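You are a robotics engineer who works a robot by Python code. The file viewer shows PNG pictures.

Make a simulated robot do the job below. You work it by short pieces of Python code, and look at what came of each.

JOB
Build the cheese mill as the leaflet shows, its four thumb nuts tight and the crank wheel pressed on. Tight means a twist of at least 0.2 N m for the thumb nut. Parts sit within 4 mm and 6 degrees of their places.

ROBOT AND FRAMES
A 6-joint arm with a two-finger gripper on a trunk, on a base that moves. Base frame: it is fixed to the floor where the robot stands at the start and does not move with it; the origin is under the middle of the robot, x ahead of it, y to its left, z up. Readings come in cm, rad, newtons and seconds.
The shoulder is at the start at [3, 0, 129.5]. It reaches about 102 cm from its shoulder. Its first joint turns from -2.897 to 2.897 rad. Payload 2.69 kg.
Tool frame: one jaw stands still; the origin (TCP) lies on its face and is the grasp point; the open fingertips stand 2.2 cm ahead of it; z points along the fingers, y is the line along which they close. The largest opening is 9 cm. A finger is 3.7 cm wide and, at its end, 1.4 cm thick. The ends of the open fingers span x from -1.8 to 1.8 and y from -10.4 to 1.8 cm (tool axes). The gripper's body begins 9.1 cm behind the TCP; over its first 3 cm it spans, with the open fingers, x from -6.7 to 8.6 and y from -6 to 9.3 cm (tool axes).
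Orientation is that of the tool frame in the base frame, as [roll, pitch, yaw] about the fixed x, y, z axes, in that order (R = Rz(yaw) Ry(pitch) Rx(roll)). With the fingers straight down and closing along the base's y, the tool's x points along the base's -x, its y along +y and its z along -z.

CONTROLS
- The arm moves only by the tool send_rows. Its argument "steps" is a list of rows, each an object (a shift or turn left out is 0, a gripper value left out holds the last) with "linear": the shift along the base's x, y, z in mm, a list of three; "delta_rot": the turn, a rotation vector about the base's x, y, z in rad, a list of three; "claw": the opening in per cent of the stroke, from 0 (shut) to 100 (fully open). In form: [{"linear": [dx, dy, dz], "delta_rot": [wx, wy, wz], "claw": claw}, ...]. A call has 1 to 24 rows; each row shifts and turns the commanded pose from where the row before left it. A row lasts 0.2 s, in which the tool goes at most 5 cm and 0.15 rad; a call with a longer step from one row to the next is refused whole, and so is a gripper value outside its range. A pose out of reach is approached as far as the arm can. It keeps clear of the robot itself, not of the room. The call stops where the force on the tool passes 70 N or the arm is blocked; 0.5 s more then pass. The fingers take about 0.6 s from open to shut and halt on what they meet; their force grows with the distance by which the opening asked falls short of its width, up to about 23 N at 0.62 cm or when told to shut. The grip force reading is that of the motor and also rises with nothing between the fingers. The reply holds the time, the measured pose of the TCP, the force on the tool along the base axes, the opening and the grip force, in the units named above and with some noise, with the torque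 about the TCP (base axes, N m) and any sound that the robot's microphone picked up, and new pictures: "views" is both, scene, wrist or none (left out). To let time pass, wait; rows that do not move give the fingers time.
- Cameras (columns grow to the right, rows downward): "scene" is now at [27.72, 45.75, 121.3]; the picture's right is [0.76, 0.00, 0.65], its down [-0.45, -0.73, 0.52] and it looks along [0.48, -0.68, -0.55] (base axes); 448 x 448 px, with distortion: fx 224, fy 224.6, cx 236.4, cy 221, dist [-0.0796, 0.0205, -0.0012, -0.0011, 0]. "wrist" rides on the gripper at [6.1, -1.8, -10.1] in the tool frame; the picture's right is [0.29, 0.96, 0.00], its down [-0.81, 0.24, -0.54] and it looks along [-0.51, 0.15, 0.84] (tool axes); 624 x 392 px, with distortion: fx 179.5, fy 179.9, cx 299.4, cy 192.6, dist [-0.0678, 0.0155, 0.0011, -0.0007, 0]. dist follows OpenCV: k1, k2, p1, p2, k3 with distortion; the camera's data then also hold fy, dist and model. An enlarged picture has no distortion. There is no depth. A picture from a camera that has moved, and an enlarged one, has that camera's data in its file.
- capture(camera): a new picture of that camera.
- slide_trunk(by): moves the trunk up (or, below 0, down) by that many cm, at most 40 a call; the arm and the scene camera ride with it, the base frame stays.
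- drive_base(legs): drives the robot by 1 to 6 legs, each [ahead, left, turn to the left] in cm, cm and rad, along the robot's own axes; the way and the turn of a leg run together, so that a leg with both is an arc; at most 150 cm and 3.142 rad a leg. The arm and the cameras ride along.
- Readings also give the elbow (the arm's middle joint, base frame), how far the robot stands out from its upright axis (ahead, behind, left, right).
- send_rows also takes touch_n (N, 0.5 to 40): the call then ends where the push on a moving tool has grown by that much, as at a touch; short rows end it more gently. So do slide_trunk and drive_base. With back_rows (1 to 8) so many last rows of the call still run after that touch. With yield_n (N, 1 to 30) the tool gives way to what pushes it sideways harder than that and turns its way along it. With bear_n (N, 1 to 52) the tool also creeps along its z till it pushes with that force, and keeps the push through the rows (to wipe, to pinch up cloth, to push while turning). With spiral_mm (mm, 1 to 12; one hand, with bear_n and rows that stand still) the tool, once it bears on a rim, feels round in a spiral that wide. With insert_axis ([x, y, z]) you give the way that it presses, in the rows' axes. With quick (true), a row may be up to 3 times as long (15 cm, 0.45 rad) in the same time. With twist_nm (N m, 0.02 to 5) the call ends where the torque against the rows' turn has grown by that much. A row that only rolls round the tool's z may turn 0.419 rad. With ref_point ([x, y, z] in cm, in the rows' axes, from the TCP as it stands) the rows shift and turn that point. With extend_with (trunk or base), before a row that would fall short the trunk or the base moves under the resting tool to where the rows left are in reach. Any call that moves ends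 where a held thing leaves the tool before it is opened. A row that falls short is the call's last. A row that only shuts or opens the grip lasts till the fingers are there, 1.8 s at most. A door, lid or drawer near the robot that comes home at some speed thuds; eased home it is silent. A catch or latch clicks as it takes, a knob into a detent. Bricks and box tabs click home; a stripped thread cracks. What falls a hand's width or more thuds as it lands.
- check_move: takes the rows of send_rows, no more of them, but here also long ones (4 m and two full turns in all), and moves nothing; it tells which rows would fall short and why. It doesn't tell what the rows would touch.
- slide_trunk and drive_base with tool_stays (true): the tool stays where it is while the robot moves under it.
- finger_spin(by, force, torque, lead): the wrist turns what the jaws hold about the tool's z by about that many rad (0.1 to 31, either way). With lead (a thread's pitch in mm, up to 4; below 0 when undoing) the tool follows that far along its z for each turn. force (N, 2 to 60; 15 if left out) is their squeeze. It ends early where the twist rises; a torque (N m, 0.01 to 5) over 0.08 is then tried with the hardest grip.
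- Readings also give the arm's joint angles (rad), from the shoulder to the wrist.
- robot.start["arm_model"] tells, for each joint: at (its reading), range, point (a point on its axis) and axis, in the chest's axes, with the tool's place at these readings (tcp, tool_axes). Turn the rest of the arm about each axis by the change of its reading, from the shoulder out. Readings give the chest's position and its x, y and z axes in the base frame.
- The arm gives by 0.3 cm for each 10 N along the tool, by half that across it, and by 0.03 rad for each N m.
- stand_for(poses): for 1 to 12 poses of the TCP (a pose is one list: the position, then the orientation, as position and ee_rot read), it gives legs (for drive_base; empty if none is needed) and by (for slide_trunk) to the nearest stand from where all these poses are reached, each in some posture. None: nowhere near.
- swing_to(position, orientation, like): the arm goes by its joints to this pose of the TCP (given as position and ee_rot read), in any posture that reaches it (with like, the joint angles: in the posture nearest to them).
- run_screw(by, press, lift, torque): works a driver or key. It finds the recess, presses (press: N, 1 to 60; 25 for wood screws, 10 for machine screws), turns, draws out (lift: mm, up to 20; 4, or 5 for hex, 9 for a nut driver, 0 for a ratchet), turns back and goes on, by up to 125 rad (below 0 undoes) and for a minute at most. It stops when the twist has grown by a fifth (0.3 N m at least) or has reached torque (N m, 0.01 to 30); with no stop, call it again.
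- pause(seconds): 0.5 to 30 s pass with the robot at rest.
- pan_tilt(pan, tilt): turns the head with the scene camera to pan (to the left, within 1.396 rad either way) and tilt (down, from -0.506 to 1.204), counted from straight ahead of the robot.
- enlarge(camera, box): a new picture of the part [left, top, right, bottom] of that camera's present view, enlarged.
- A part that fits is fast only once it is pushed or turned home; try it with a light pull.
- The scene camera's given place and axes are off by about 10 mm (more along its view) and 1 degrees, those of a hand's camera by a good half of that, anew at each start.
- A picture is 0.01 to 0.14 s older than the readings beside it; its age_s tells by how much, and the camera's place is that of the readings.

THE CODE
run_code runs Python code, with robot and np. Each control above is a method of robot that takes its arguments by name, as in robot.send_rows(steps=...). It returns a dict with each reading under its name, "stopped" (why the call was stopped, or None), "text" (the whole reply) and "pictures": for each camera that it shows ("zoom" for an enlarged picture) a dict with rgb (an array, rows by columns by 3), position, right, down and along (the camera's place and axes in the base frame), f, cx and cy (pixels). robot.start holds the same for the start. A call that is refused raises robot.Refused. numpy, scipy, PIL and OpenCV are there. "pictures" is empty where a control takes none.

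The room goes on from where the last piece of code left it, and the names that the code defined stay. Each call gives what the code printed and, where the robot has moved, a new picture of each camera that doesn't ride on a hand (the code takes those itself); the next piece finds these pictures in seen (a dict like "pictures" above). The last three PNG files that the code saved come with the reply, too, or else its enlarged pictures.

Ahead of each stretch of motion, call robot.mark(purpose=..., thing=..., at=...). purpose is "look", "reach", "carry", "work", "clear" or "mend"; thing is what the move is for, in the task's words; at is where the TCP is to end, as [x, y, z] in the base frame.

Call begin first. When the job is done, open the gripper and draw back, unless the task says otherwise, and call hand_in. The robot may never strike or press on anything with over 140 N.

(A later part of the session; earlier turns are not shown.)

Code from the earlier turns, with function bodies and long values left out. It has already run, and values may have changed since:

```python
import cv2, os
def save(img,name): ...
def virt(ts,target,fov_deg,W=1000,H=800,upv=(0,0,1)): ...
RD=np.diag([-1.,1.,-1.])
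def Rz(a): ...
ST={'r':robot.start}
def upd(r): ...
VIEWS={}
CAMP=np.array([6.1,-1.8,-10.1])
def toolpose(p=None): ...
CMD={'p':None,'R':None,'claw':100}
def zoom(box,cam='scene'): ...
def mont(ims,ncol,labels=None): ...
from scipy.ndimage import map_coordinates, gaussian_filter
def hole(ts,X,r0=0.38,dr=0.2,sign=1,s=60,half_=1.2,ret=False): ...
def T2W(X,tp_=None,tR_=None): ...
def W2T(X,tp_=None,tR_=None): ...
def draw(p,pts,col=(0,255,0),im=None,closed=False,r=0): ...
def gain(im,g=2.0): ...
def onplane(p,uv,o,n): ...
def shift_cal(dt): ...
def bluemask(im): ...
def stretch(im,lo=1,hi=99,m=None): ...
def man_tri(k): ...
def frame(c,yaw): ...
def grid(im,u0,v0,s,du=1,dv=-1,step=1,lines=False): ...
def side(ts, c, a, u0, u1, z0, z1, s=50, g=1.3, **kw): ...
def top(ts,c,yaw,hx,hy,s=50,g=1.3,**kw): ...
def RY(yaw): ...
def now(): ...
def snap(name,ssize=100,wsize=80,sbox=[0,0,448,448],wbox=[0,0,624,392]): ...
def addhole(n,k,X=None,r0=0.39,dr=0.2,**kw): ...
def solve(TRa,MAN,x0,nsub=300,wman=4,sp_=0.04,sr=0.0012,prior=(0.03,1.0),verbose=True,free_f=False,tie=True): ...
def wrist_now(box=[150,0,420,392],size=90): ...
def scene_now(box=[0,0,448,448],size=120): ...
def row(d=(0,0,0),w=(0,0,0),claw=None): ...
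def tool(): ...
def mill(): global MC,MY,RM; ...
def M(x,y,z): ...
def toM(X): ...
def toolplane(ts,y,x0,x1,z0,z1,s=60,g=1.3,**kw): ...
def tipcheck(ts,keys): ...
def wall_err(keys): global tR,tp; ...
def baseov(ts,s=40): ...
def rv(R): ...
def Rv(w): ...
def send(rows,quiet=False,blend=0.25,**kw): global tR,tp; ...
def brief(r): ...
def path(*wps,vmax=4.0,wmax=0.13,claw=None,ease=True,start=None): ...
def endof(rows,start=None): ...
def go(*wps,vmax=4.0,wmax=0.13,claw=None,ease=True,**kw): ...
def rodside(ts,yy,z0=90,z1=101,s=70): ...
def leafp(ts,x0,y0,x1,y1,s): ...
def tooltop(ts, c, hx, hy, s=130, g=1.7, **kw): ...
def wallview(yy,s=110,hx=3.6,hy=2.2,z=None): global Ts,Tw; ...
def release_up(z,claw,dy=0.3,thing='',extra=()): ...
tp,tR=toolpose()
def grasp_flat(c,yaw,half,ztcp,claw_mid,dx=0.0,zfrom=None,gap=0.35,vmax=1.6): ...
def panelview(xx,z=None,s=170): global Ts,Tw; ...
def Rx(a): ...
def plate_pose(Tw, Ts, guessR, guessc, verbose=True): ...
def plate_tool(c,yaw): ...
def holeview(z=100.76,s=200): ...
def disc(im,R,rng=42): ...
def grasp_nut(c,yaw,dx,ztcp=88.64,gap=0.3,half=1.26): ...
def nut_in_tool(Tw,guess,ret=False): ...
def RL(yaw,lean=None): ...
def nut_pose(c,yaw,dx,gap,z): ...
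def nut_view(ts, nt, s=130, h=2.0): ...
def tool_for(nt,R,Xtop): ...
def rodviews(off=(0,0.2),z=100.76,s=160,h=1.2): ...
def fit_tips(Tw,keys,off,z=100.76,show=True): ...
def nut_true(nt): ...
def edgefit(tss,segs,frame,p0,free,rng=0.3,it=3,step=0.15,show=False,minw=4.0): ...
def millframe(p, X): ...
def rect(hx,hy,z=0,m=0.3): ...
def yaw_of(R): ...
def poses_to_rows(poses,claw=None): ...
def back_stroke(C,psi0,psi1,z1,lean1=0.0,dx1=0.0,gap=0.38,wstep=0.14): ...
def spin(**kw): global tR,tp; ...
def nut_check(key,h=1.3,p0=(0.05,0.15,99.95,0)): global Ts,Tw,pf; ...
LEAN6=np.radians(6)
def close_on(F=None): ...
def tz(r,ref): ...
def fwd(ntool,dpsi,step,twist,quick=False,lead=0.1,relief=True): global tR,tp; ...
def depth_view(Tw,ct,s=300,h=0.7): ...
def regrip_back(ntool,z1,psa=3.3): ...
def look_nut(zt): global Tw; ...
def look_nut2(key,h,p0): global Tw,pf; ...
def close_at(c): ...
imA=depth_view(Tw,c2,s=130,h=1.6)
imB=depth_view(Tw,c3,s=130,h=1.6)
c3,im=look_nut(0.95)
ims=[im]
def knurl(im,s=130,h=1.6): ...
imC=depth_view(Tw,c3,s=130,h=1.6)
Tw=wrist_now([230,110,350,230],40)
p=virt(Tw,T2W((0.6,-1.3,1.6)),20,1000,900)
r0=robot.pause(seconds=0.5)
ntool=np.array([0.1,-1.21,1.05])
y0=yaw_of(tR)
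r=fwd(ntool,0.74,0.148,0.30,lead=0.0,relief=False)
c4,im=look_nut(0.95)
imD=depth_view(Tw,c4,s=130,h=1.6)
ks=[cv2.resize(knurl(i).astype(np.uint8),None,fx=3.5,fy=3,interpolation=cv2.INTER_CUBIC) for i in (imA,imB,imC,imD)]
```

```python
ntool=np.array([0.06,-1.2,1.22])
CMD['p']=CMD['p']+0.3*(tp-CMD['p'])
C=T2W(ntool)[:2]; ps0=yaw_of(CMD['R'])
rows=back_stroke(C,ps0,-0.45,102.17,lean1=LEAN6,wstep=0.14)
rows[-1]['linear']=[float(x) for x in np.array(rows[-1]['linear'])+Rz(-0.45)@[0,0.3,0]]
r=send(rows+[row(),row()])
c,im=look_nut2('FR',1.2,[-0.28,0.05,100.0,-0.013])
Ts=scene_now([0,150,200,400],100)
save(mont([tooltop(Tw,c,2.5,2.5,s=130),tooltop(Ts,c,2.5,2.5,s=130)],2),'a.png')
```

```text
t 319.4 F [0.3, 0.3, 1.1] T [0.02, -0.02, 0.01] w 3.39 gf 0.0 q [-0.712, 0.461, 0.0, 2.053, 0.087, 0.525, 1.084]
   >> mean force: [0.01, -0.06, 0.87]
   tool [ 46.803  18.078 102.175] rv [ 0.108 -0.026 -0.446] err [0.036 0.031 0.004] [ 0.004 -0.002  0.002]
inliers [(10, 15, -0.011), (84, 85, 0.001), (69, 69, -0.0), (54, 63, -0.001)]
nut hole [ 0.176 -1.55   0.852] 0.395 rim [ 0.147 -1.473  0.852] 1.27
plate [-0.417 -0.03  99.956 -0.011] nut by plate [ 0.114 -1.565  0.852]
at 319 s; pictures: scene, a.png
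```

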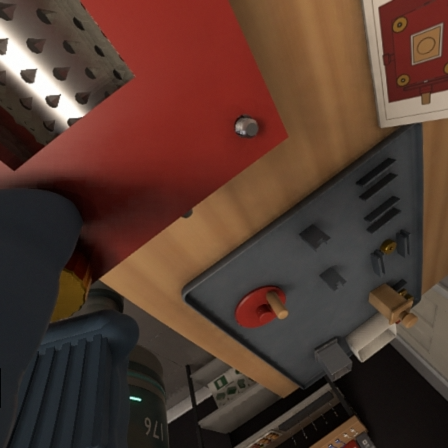

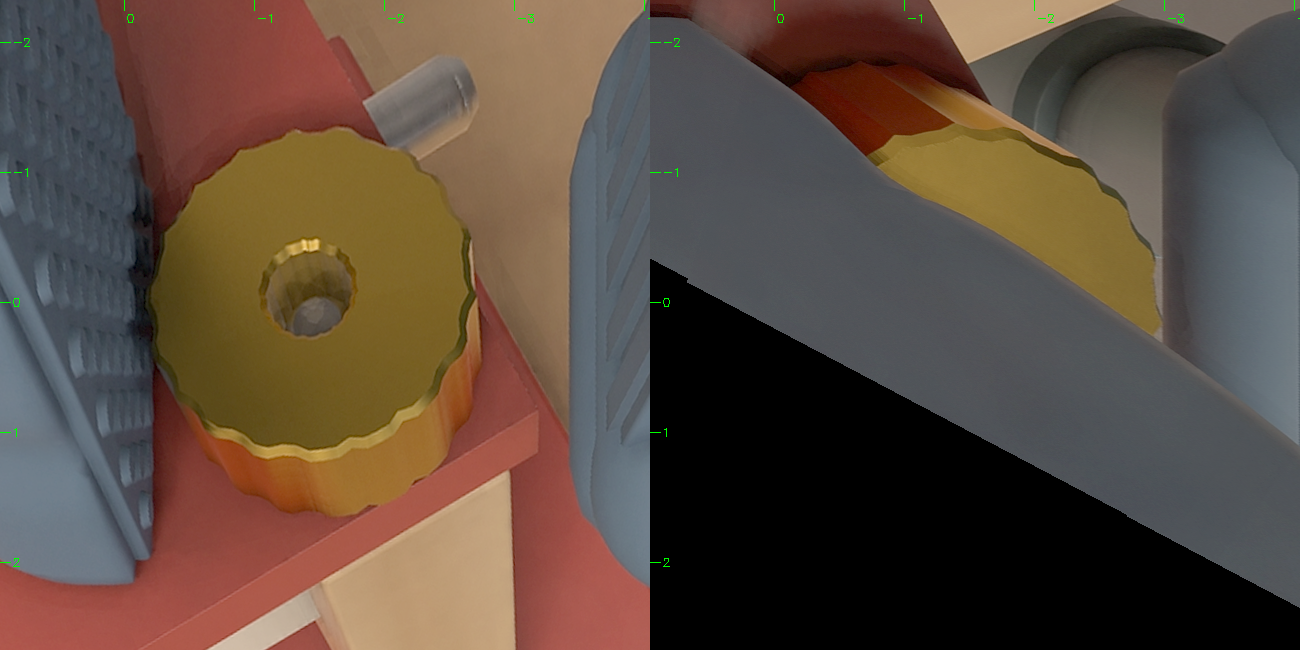

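```python
c=np.array([-0.11,-1.42,0.852])
r=close_at(c)
def look_nut3(c):
    global Tw
    Tw=wrist_now([230,110,350,230],60)
    c,im=nut_in_tool(Tw,c); return c,depth_view(Tw,c,s=130,h=1.6)
c,imE=look_nut3(np.array([-0.11,-1.3,0.852]))
ntool=np.array([c[0]+0.04,-1.235,0.85]); y0=yaw_of(tR)
r=fwd(ntool,0.84,0.06,0.26,lead=0.3)
print('turned',np.degrees(y0-yaw_of(tR)))
c,imF=look_nut3(c)
ks=[cv2.resize(knurl(i).astype(np.uint8),None,fx=3.5,fy=3,interpolation=cv2.INTER_CUBIC) for i in (imD,imE,imF)]
save(np.concatenate(ks,0),'b.png')
```

```text
t 320.6 F [0.8, -1.1, 0.0] T [0.08, -0.04, 0.0] w 2.41 gf 22.6 q [-0.712, 0.459, 0.0, 2.058, 0.087, 0.524, 1.086]
   >> mean force: [1.19, -1.75, 1.22]
   tool [ 46.619  17.884 102.18 ] rv [ 0.108 -0.026 -0.445] err [-0.077 -0.052  0.006] [ 0.002 -0.002  0.002]
nut hole [-0.116 -1.273  0.852] 0.323 rim [-0.149 -1.305  0.852] 1.234
t 325.3 F [-1.0, -1.4, 1.7] T [-0.05, 0.02, 0.08] w 2.47 gf 23.3 q [-0.735, 0.464, 0.0, 2.044, -0.086, 0.541, 2.086]
   tool [ 47.232  17.302 102.139] yaw -1.281 err [-0.111  0.034  0.006] twist about nut 0.069
turned 47.84080458676126
nut hole [-0.116 -1.307  0.852] 0.36 rim [-0.075 -1.331  0.852] 1.256
at 325 s; pictures: scene, b.png
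```

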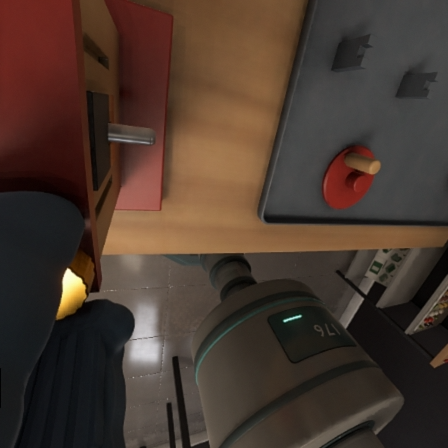

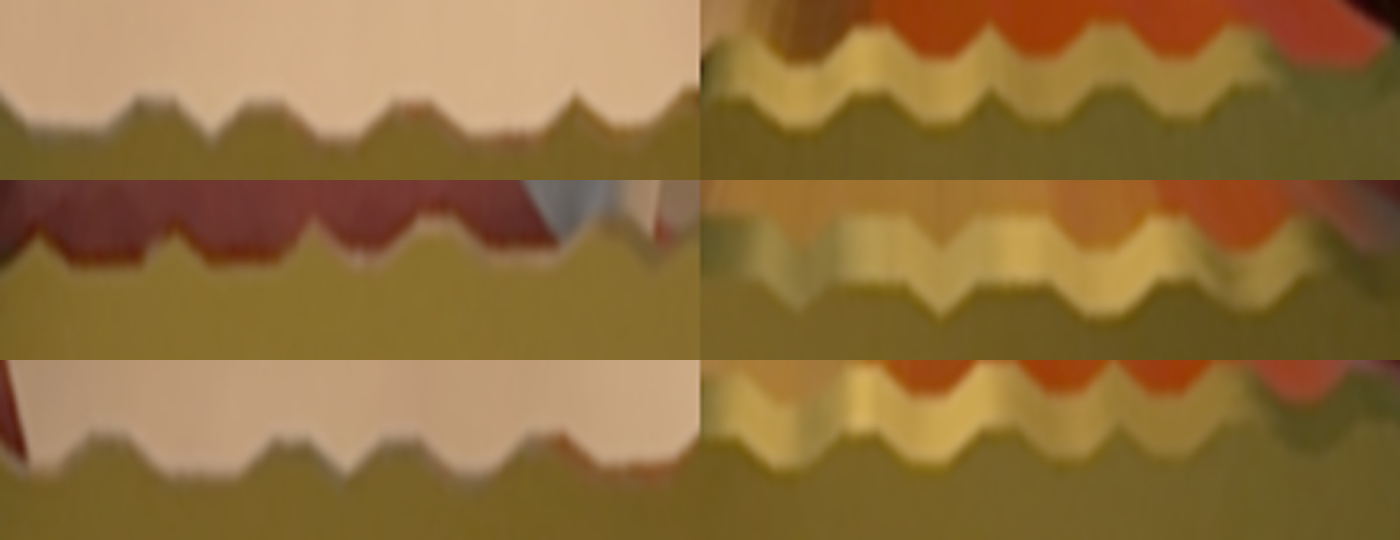

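```python
def mean_ft(n=8):
    F=[];T=[]
    for i in range(n):
        r=robot.capture(camera='wrist')
        if 'force' not in r: return None
        F.append(r['force']);T.append(r['ft_torque'])
    return np.mean(F,0),np.mean(T,0),np.std(T,0)
print(mean_ft())
r0=robot.pause(seconds=0.5); print(r0['text']); upd(r0)
```

```text
None
time: 325.8
position: [47.45, 17.33, 102.29]
ee_rot: [3.04, 0.0, 1.86]
force: [-1.3, -1.1, 1.5]
mean force: [-0.75, -0.86, 1.2]
ft_torque: [-0.04, 0.01, 0.06]
grip_width: 2.47
finger_force: 22.6
joint angles: [-0.735, 0.464, 0.0, 2.046, -0.086, 0.541, 2.087]
elbow: [25.99, -0.73, 153.55]
trunk travel left (down, up): [-26.4, 27.6]
robot x, y, heading: [7.04, -15.12, -0.003]
stands out: [50.7, 27.0, 39.9, 27.0]
chest position: [7.17, -14.99, 119.52]
chest axes: [[1.0, 0.0002, -0.002], [-0.0002, 1.0, -0.0015], [0.002, 0.0015, 1.0]]
head pan, tilt: [-0.351, 0.621]
at 326 s; pictures: scene
```

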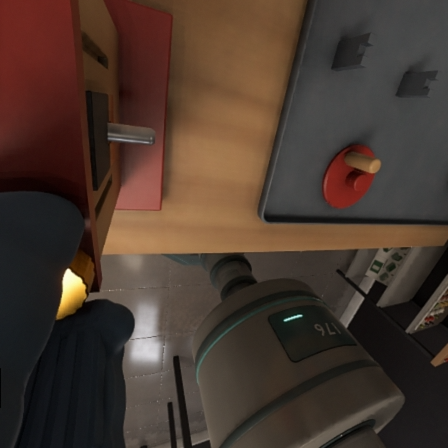

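```python
y0=yaw_of(tR)
r=fwd(ntool,0.45,0.05,0.14,lead=0.0,relief=False)
print('turned',np.degrees(y0-yaw_of(tR)))
c,imG=look_nut3(c)
ks=[cv2.resize(knurl(i).astype(np.uint8),None,fx=3.5,fy=3,interpolation=cv2.INTER_CUBIC) for i in (imF,imG)]
save(np.concatenate(ks,0),'b.png')
```

```text
t 328.0 F [-0.5, -0.1, 1.4] T [0.01, 0.01, -0.05] w 2.41 gf 22.6 q [-0.742, 0.466, 0.0, 2.04, -0.133, 0.559, 2.421]
   >> stopped in row 7: the torque grew by the amount asked; the commanded pose is now the measured one
   tool [ 47.254  16.941 102.205] yaw -1.57 err [0. 0. 0.] twist about nut -0.051
turned 16.568029740134683
nut hole [-0.069 -1.282  0.852] 0.362 rim [-0.041 -1.314  0.852] 1.232
at 328 s; pictures: scene, b.png
```

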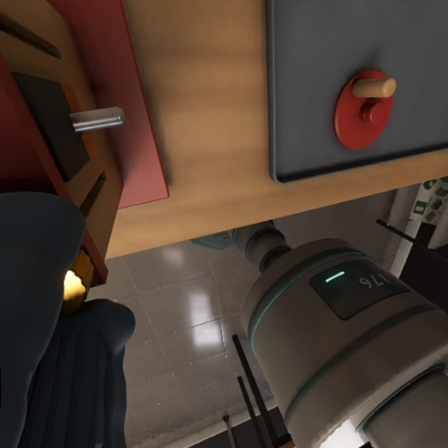

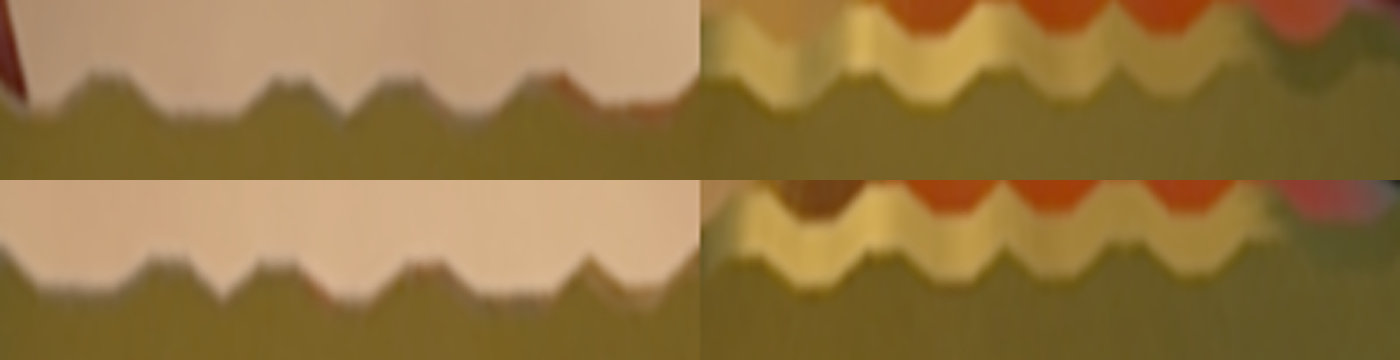

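```python
def creep(ntool,n,w,dz=0.0):
    global tp,tR
    out=[]
    for k in range(n):
        ref=CMD['R']@ntool
        r=upd(robot.send_rows(steps=[row((0,0,dz),(0,0,-w))],ref_point=[float(x) for x in ref]))
        P=CMD['p']+ref+[0,0,dz]; CMD['R']=Rz(-w)@CMD['R']; CMD['p']=P-CMD['R']@ntool
        out.append(tz(r,ref)); print(r['time'],r['force'],r['ft_torque'],r['grip_width'],r['finger_force'],'q7',r['joint angles'][6],'twist',round(out[-1],3),r['stopped'])
    tp,tR=toolpose(); return out
o=creep(ntool,6,0.02)
c,imH=look_nut3(c)
ks=[cv2.resize(knurl(i).astype(np.uint8),None,fx=3.5,fy=3,interpolation=cv2.INTER_CUBIC) for i in (imG,imH)]
save(np.concatenate(ks,0),'b.png')
```

```text
328.5 [-0.3, -0.3, 3.2] [-0.02, 0.0, 0.23] 2.41 22.7 q7 2.431 twist 0.227 None
329.3 [0.9, -1.5, -0.4] [-0.05, 0.03, 0.15] 2.46 22.8 q7 2.457 twist 0.132 None
329.9 [2.7, -2.8, 0.2] [-0.05, -0.02, 0.24] 2.46 23.4 q7 2.482 twist 0.207 None
330.3 [3.5, -1.8, 0.3] [-0.04, -0.05, 0.27] 2.46 23.0 q7 2.505 twist 0.249 None
330.8 [2.7, -1.5, -0.2] [0.01, -0.04, 0.17] 2.46 22.7 q7 2.531 twist 0.153 None
331.2 [3.0, -0.8, -0.3] [-0.03, -0.02, 0.18] 2.46 22.7 q7 2.555 twist 0.172 None
nut hole [-0.066 -1.3    0.852] 0.362 rim [-0.024 -1.301  0.852] 1.243
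at 331 s; pictures: scene, b.png
```

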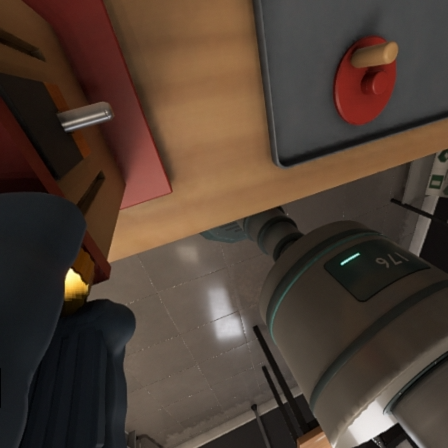

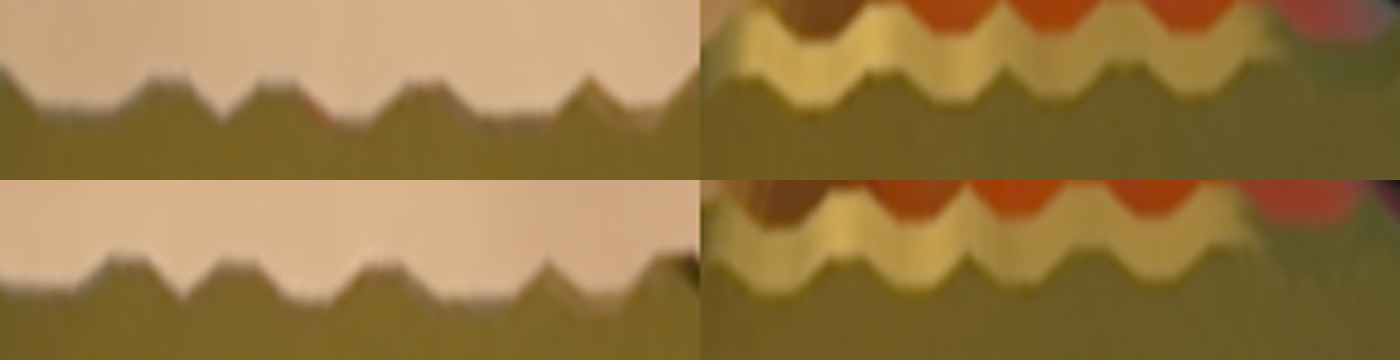

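```python
L=[]
for n in range(8,42):
    if 's%d'%n in VIEWS and 'w%d'%n in VIEWS:
        p0,R0=toolpose(VIEWS['w%d'%n]['ts'][0])
        s=VIEWS['s%d'%n]['ts'][0]
        L.append((n,R0.T@(s['position']-p0),s.get('age_s')))
for l in L: print(l)
print(VIEWS['s41']['ts'][0].keys())
```

```text
(8, array([-3.521,  5.052, -6.979]), 0.034)
(9, array([-3.53 ,  4.946, -6.802]), 0.028)
(10, array([-3.423,  4.907, -7.013]), 0.029)
(11, array([-3.436,  4.967, -7.056]), 0.043)
(12, array([-3.386,  4.963, -6.991]), 0.023)
(13, array([-3.494,  4.979, -6.881]), 0.037)
(14, array([-3.574,  4.905, -7.02 ]), 0.037)
(15, array([-3.39 ,  4.991, -6.89 ]), 0.025)
(16, array([-3.524,  4.943, -6.988]), 0.034)
(17, array([-3.455,  4.971, -6.923]), 0.036)
(18, array([-3.366,  4.862, -7.021]), 0.039)
(19, array([-3.357,  4.856, -6.926]), 0.031)
(20, array([-3.477,  4.98 , -6.965]), 0.023)
(21, array([-3.396,  4.813, -6.979]), 0.044)
(22, array([-3.505,  4.9  , -7.019]), 0.044)
(23, array([-3.34 ,  5.051, -6.919]), 0.033)
(24, array([-3.47 ,  4.971, -6.98 ]), 0.04)
(25, array([-3.401,  4.88 , -7.073]), 0.043)
(26, array([-3.458,  4.922, -6.932]), 0.045)
(27, array([-3.472,  4.903, -6.958]), 0.034)
(28, array([-3.385,  4.886, -6.955]), 0.042)
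(29, array([-3.417,  4.948, -6.969]), 0.04)
(30, array([-3.549,  4.943, -6.998]), 0.042)
(31, array([-3.334,  4.943, -6.934]), 0.035)
(32, array([-3.42 ,  4.882, -6.979]), 0.039)
(33, array([-3.362,  4.912, -6.974]), 0.042)
(34, array([-3.497,  4.878, -6.966]), 0.03)
(35, array([-3.481,  4.924, -6.972]), 0.033)
(36, array([-3.481,  4.905, -7.006]), 0.048)
(37, array([-3.408,  4.838, -6.887]), 0.049)
(38, array([-3.39 ,  4.988, -6.888]), 0.038)
(39, array([-3.576,  4.869, -6.996]), 0.028)
(40, array([-3.432,  4.968, -7.036]), 0.034)
(41, array([-3.399,  5.006, -6.929]), 0.049)
dict_keys(['position', 'right', 'down', 'along', 'f', 'cx', 'cy', 'age_s', 'rgb'])
at 331 s; pictures: none, as the robot has not moved
```

```python
REL_S=np.mean([l[1] for l in L],0); print(REL_S)
if 'zoom0' not in globals(): zoom0=zoom; send0=send
def zoom(box,cam='scene'):
    p=dict(zoom0(box,cam)); p['position']=tp+tR@(REL_S if cam=='scene' else CAMP); return p
def send(rows,quiet=False,blend=0.25,**kw):
    global tp
    r=send0(rows,quiet=quiet,blend=blend,**kw); tp=CMD['p'].copy(); return r
tp=CMD['p'].copy()
Tw=wrist_now([200,80,400,260],60); Ts=scene_now([0,150,200,400],80)
ims=[]
for z in (0.8,0.95):
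    g=np.array([-0.07,-1.3,z]); ims+= [nut_view(Tw,g,s=190),nut_view(Ts,g,s=190)]
save(mont(ims,2),'a.png')
```

```text
[-3.444  4.931 -6.965]
at 331 s; pictures: a.png
```

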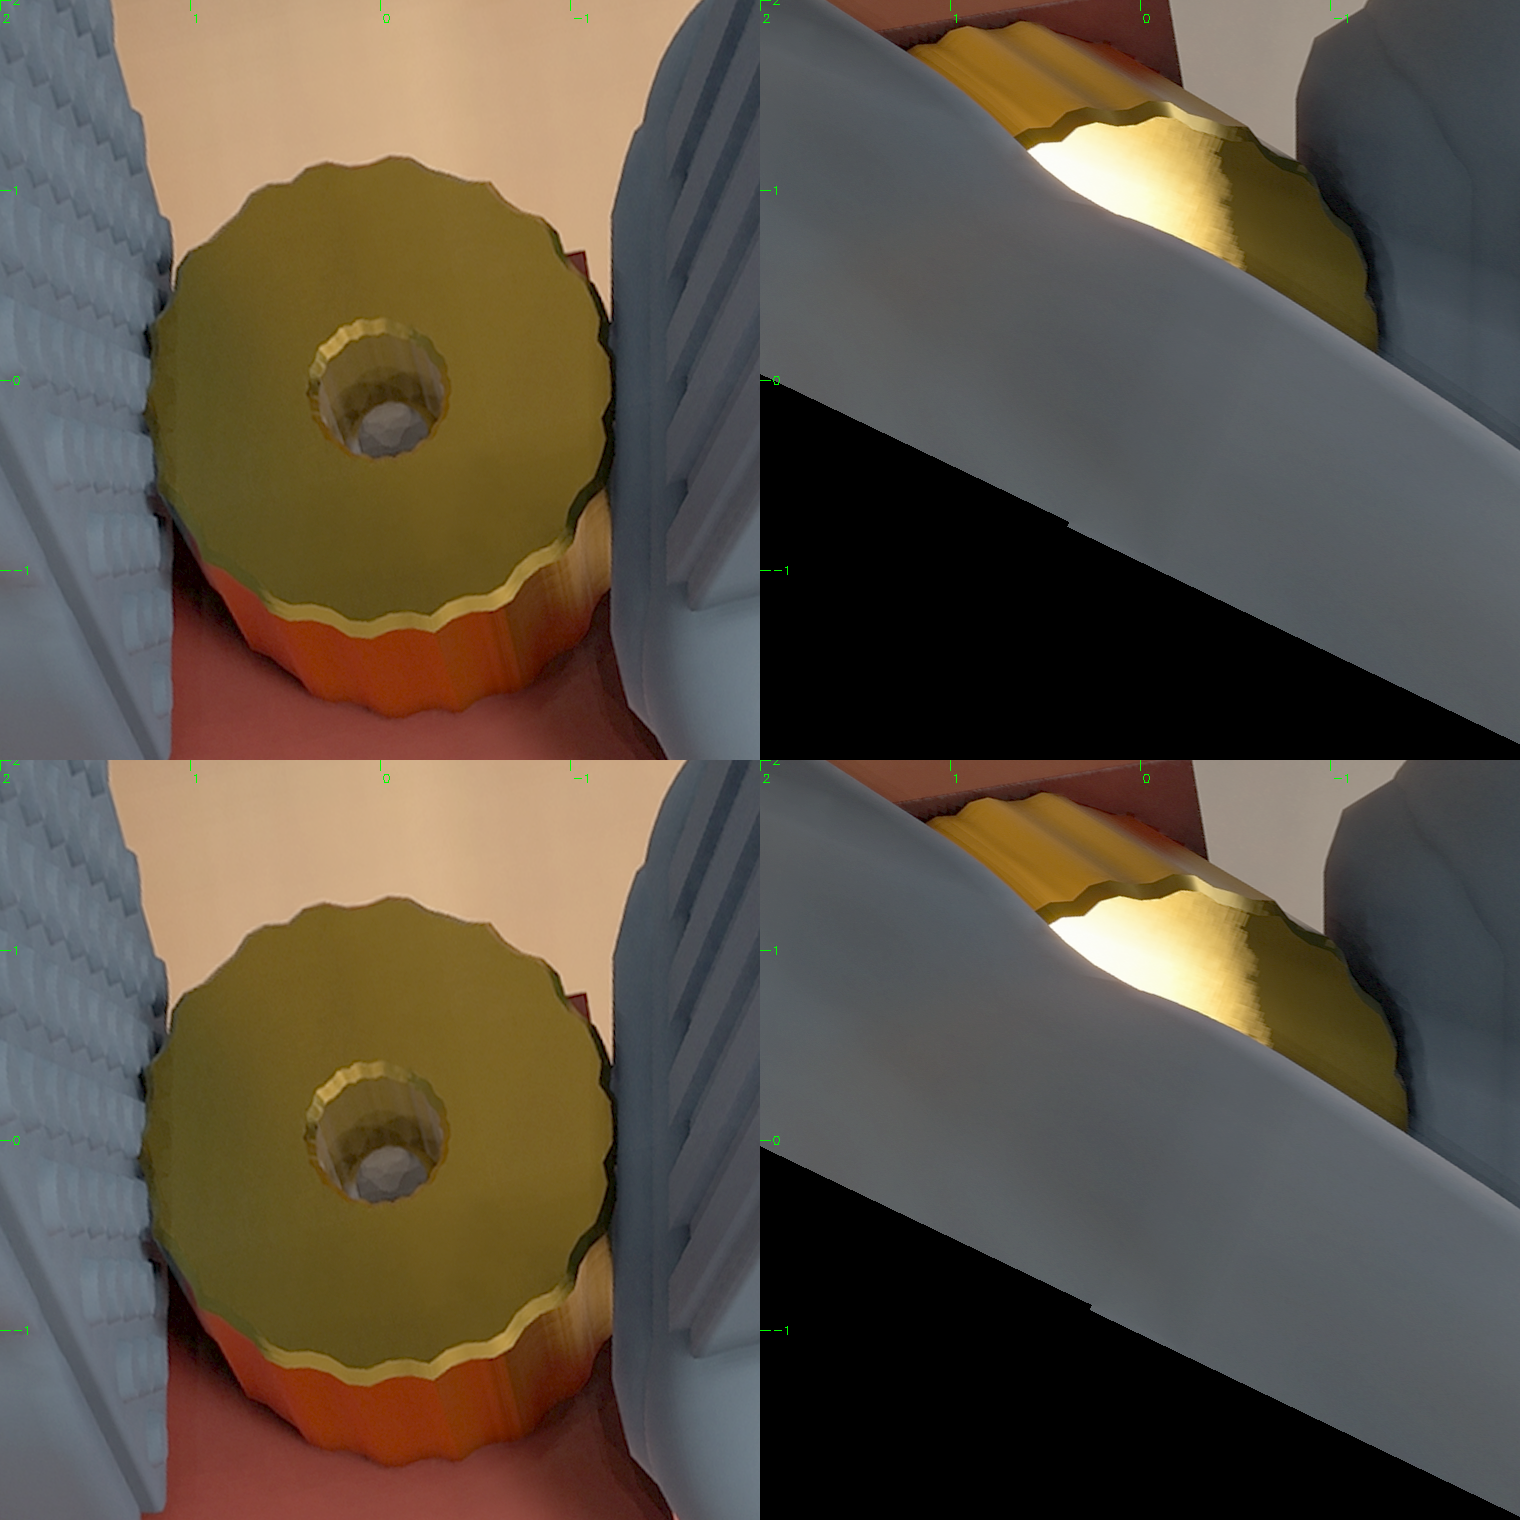

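```python
PHI=np.radians(25); ZF=1.9
def nut_pose6(Ctop,psi,phi,zf,gap=0.0,dx=0.0):
    R=Rz(psi)@Rx(phi)@RD
    return Ctop+Rz(psi)@[dx,1.22+gap,0]-R@[0,0,zf],R
def regrip_rows(Ctop,psi0,psi1,phi1,zf1,wstep=0.14,gap=0.33,claw=36,endgap=0.02):
    R0=CMD['R']; T0=rv(Rz(-psi0)@R0@RD.T); phi0=T0[0]
    e=R0.T@(Ctop+Rz(psi0)@[0,1.22,0]-CMD['p']); zf0=e[2]; o=Rz(-psi0)@(CMD['p']-nut_pose6(Ctop,psi0,phi0,zf0)[0])
    n=int(np.ceil(np.hypot(psi1-psi0,phi1-phi0)/wstep)); poses=[(CMD['p']+Rz(psi0)@[0,gap,0],R0)]
    for k in range(1,n+1):
        f=k/n; ps=psi0+(psi1-psi0)*f; g=gap*(1 if k<n else 0.6)
        P,R=nut_pose6(Ctop,ps,phi0+(phi1-phi0)*f,zf0+(zf1-zf0)*f,g)
        poses.append((P+Rz(ps)@o*(1-f),Rz(ps)@Rv((T0-[phi0,0,0])*(1-f))@Rz(-ps)@R))
    poses.append(nut_pose6(Ctop,psi1,phi1,zf1,endgap))
    return [row(claw=claw)]+poses_to_rows(poses)+[row()]
F=np.array(ST['r']['force'])
Ctop=CMD['p']+CMD['R']@[0.0,-1.235,0.9]+[F[0]*0.015,F[1]*0.015,0]; print(Ctop)
ps0=yaw_of(CMD['R']); rows=regrip_rows(Ctop,ps0,-1.12,PHI,ZF,claw=34); print(len(rows),robot.check_move(steps=rows)['text'])
p_before=CMD['p'].copy()
r=send(rows,touch_n=6)
Tw=wrist_now([200,80,400,260],60); Ts=scene_now([0,150,220,400],80)
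g=W2T(Ctop); print(g)
save(mont([nut_view(Tw,g,s=150,h=2.6),nut_view(Ts,g,s=150,h=2.6)],2),'a.png')
```

```text
[ 46.172  16.926 101.183]
9 every row is in reach
t 333.9 F [-0.6, -0.1, 0.4] T [-0.01, 0.0, 0.0] w 3.03 gf 0.1 q [-0.789, 0.363, 0.0, 2.293, -1.11, 0.155, 2.983]
   tool [ 46.736  17.205 102.913] rv [ 0.388 -0.246 -1.097] err [0.128 0.066 0.006] [-0.002 -0.001  0.003]
[ 0.005 -1.168  1.358]
at 334 s; pictures: scene, a.png
```

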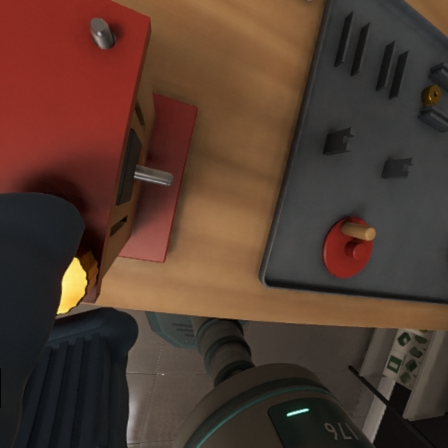

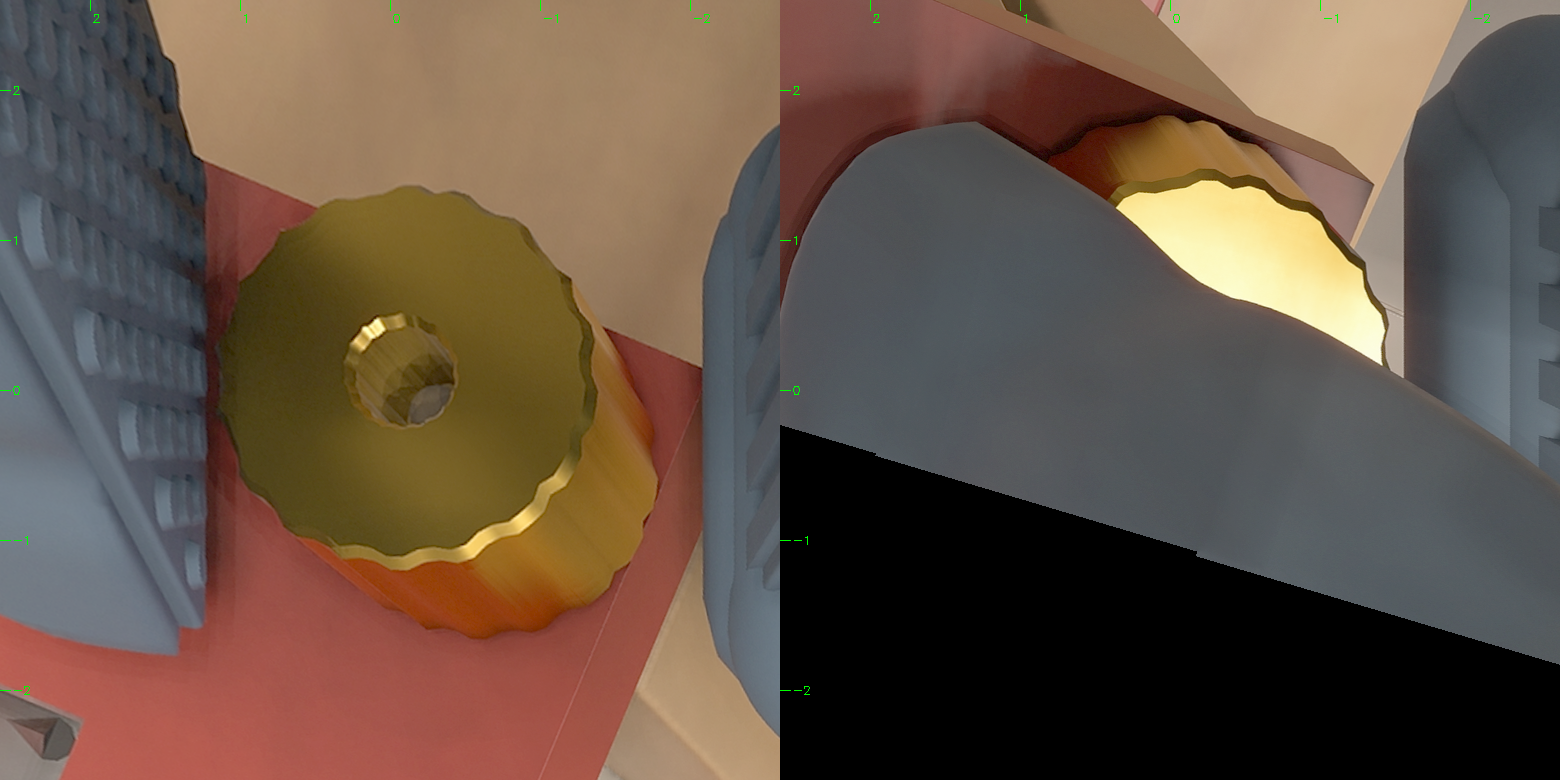

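```python
Ctop=Ctop+Rz(-1.12)@[0.1,-0.10,0]+0*Ctop   # as seen in the pictures
Ctop=Ctop+Rz(-1.12)@[0,0.06,0]              # true frame is 0.06 nearer the pad than the camera frame
poses=[]; n=10
for k in range(n+1):
    f=k/n; s_=np.sin(np.pi*f)
    P,R=nut_pose6(Ctop,-1.12+1.37*f,PHI-np.radians(9)*s_,ZF-0.4*s_,0.06)
    poses.append((P+[0,0,0.45 if k<n else 0.3],R))
poses.append(nut_pose6(Ctop,0.25,PHI,ZF,0.03))
rows=poses_to_rows(poses,claw=36)+[row()]
print(robot.check_move(steps=rows)['text'])
r=send(rows,touch_n=6)
Tw=wrist_now([200,80,400,260],60); Ts=scene_now([0,150,220,400],80)
g=W2T(Ctop); print(g)
save(mont([nut_view(Tw,g,s=150,h=2.6),nut_view(Ts,g,s=150,h=2.6)],2),'a.png')
```

```text
every row is in reach
t 337.4 F [-0.6, 0.9, 1.0] T [0.0, -0.03, -0.01] w 3.25 gf 0.0 q [-0.525, 0.45, 0.0, 2.128, 0.819, 0.602, -0.428]
   >> stopped in row 13: the force on the tool changed by as much as was asked; the commanded pose now lies on the row's line, as far along as the tool got
   tool [ 46.163  17.156 103.057] rv [0.439 0.057 0.252] err [ 0.094 -0.097  0.152] [0.005 0.002 0.006]
[ 0.002 -1.14   1.366]
at 337 s; pictures: scene, a.png
```

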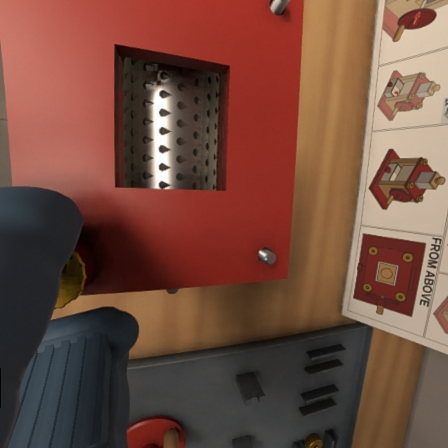

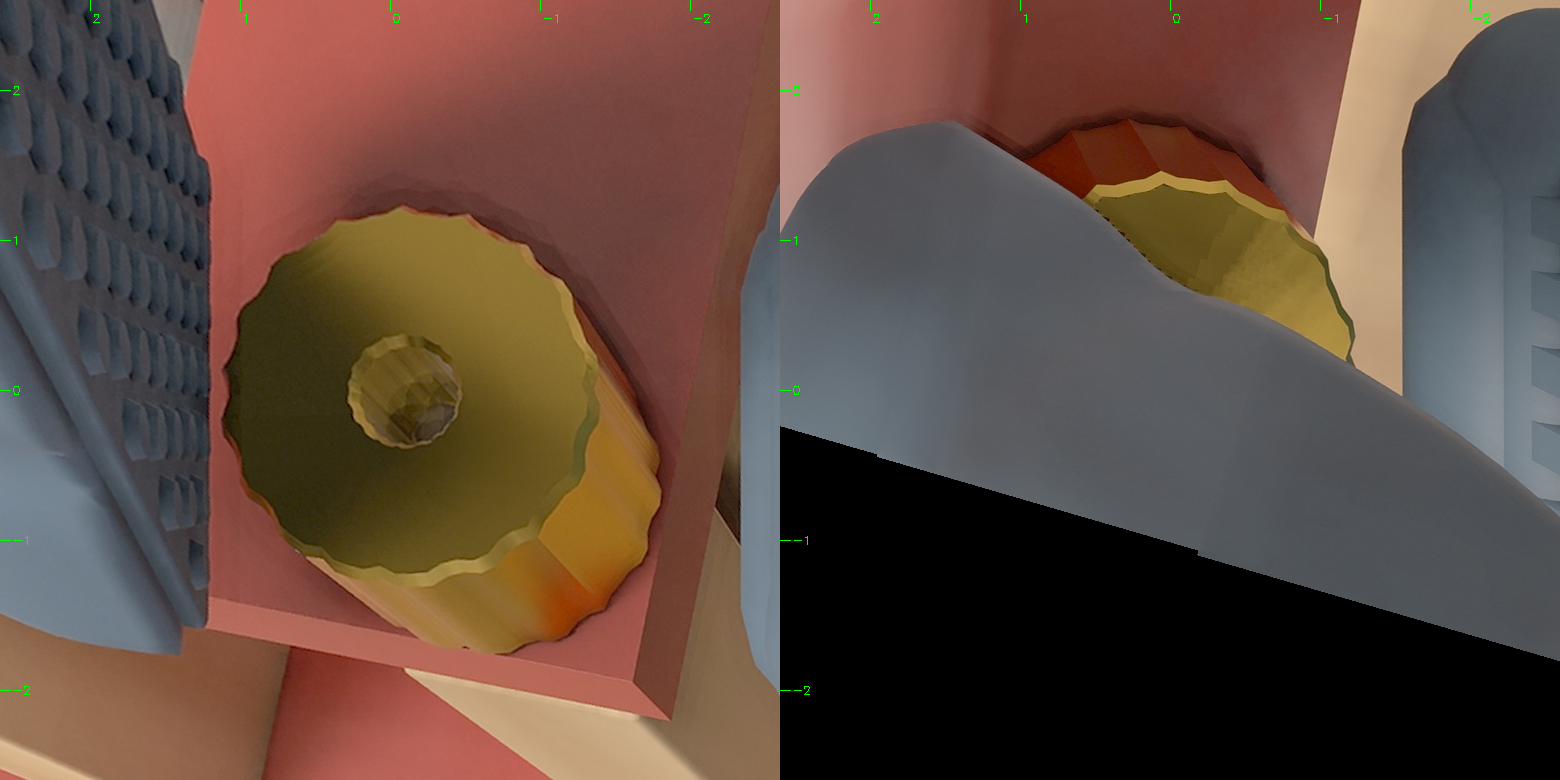

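```python
ps=0.25
r=send([row(Rz(ps)@[0.05,0.04,-0.2]),row(claw=29),row(claw=0),row()],blend=0)
Tw=wrist_now([200,80,400,260],60); Ts=scene_now([0,150,220,400],80)
g=np.array([0.0,-1.17,1.33])
save(mont([nut_view(Tw,g,s=150,h=2.6),nut_view(Ts,g,s=150,h=2.6)],2),'a.png')
```

```text
t 338.8 F [-1.2, 0.3, 1.2] T [0.07, 0.05, -0.04] w 2.36 gf 23.1 q [-0.525, 0.457, 0.0, 2.124, 0.822, 0.602, -0.431]
   >> mean force: [-0.5, 1.04, 1.76]
   tool [ 46.212  17.329 102.731] rv [0.442 0.06  0.252] err [0.104 0.026 0.026] [0.008 0.005 0.007]
at 339 s; pictures: scene, a.png
```

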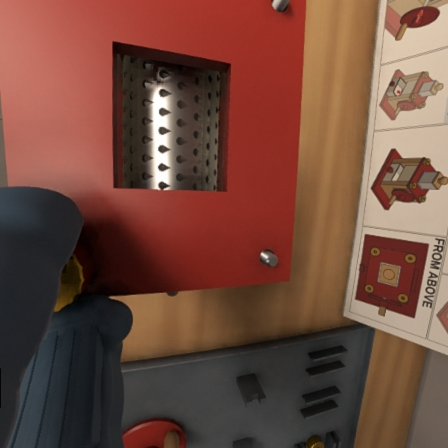

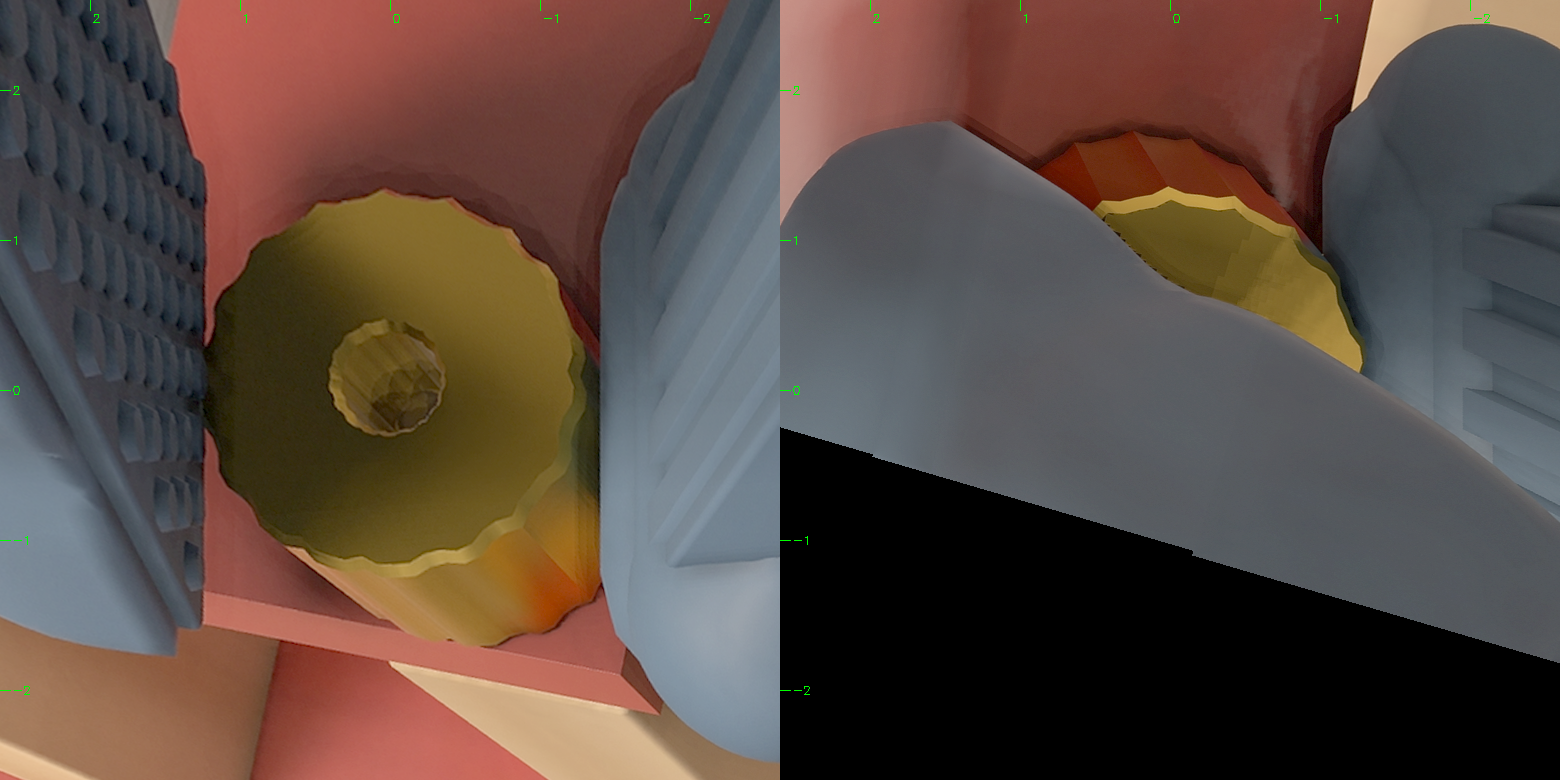

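```python
def knurl_img(g):
    global Tw
    Tw=wrist_now([230,110,350,230],60); X,rr=hole(Tw,T2W(g),r0=0.37,dr=0.1,sign=0,s=130,half_=0.9)
    return top(Tw,X,yaw_of(tR),1.6,1.6,s=130,g=1.8,step=0.2)
def kshow(ims,name='b.png'): save(np.concatenate([cv2.resize(knurl(i).astype(np.uint8),None,fx=3.5,fy=3,interpolation=cv2.INTER_CUBIC) for i in ims],0),name)
g=np.array([-0.07,-1.16,1.33]); imI=knurl_img(g)
d=Rz(ps)@[0,0.075,-0.355]
r=send([row(d/2),row(d/2),row(),row()],blend=0)
ntool=np.array([-0.01,-1.12,1.29]); y0=yaw_of(tR)
r=fwd(ntool,0.6,0.04,0.27,lead=0.0,relief=False)
print('turned',np.degrees(y0-yaw_of(tR))); tp=CMD['p'].copy()
imJ=knurl_img(g); kshow([imI,imJ])
Ts=scene_now([0,150,220,400],80)
save(mont([nut_view(Tw,g,s=150,h=2.6),nut_view(Ts,g,s=150,h=2.6)],2),'a.png')
```

```text
t 339.7 F [-1.6, -1.7, 9.0] T [0.0, 0.02, -0.01] w 2.36 gf 22.8 q [-0.525, 0.459, 0.0, 2.122, 0.822, 0.602, -0.429]
   >> mean force: [-1.81, -1.95, 9.9]
   tool [ 46.206  17.321 102.725] rv [0.442 0.059 0.252] err [ 0.117 -0.055  0.375] [0.008 0.004 0.007]
t 344.2 F [0.9, -1.7, 12.5] T [-0.02, -0.04, 0.09] w 2.33 gf 22.6 q [-0.606, 0.382, 0.0, 2.267, 1.119, 0.276, -0.115]
   tool [ 46.454  17.313 102.924] yaw -0.339 err [ 0.087 -0.055  0.574] twist about nut 0.084
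turned 34.11141860836861
at 344 s; pictures: scene, b.png, a.png
```

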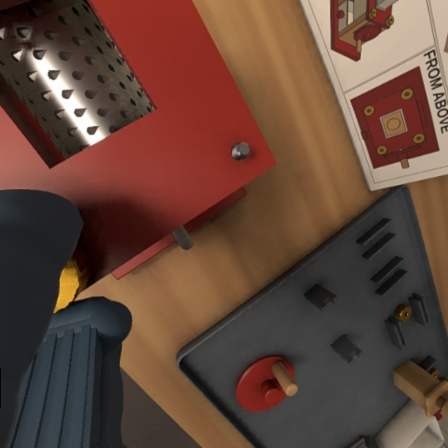

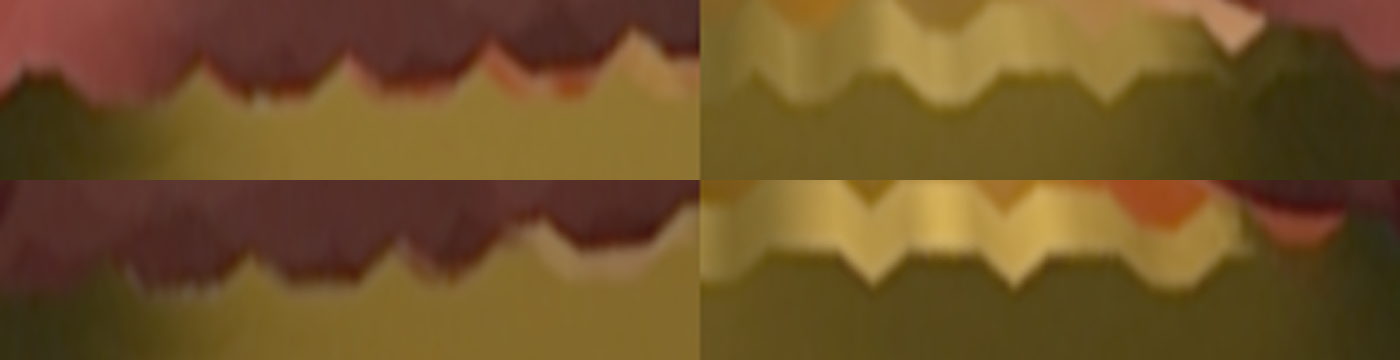

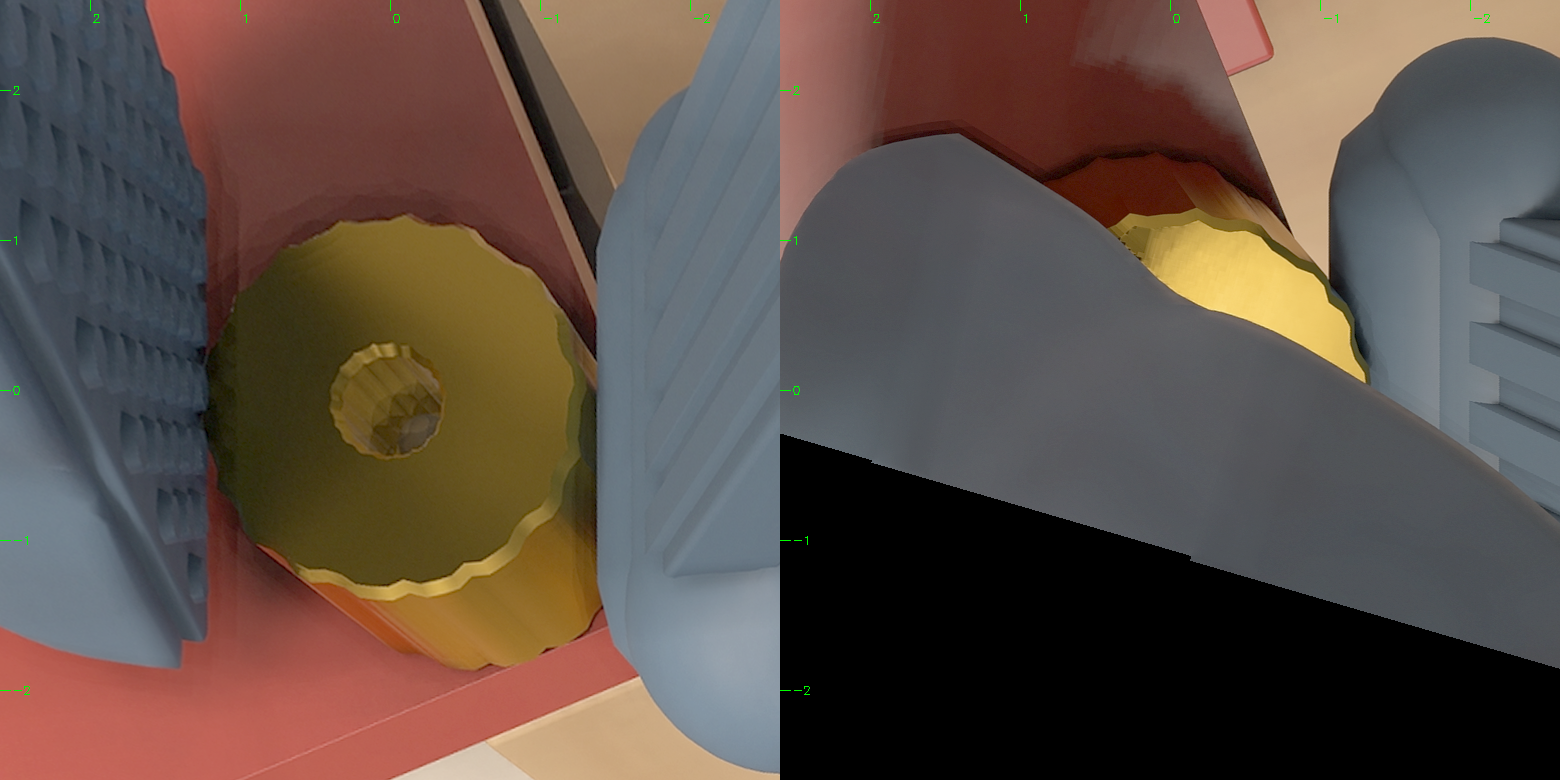

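```python
o=creep(ntool,6,0.015); tp=CMD['p'].copy()
imK=knurl_img(g); kshow([imI,imJ,imK])
```

```text
344.8 [0.0, -1.2, 10.6] [-0.04, -0.02, 0.1] 2.33 22.6 q7 -0.115 twist 0.098 None
345.2 [1.4, 0.3, 13.5] [0.01, 0.0, 0.09] 2.33 22.7 q7 -0.117 twist 0.084 None
345.6 [0.6, -1.0, 10.0] [0.0, 0.02, 0.06] 2.33 22.5 q7 -0.113 twist 0.056 None
346.0 [0.4, -0.9, 11.0] [0.0, 0.0, 0.05] 2.33 22.5 q7 -0.11 twist 0.047 None
346.7 [0.9, 0.4, 13.9] [-0.04, 0.05, -0.01] 2.28 23.3 q7 -0.099 twist -0.013 None
347.1 [0.3, 0.2, 14.8] [-0.06, 0.02, 0.03] 2.28 23.0 q7 -0.106 twist 0.029 None
at 347 s; pictures: scene, b.png
```

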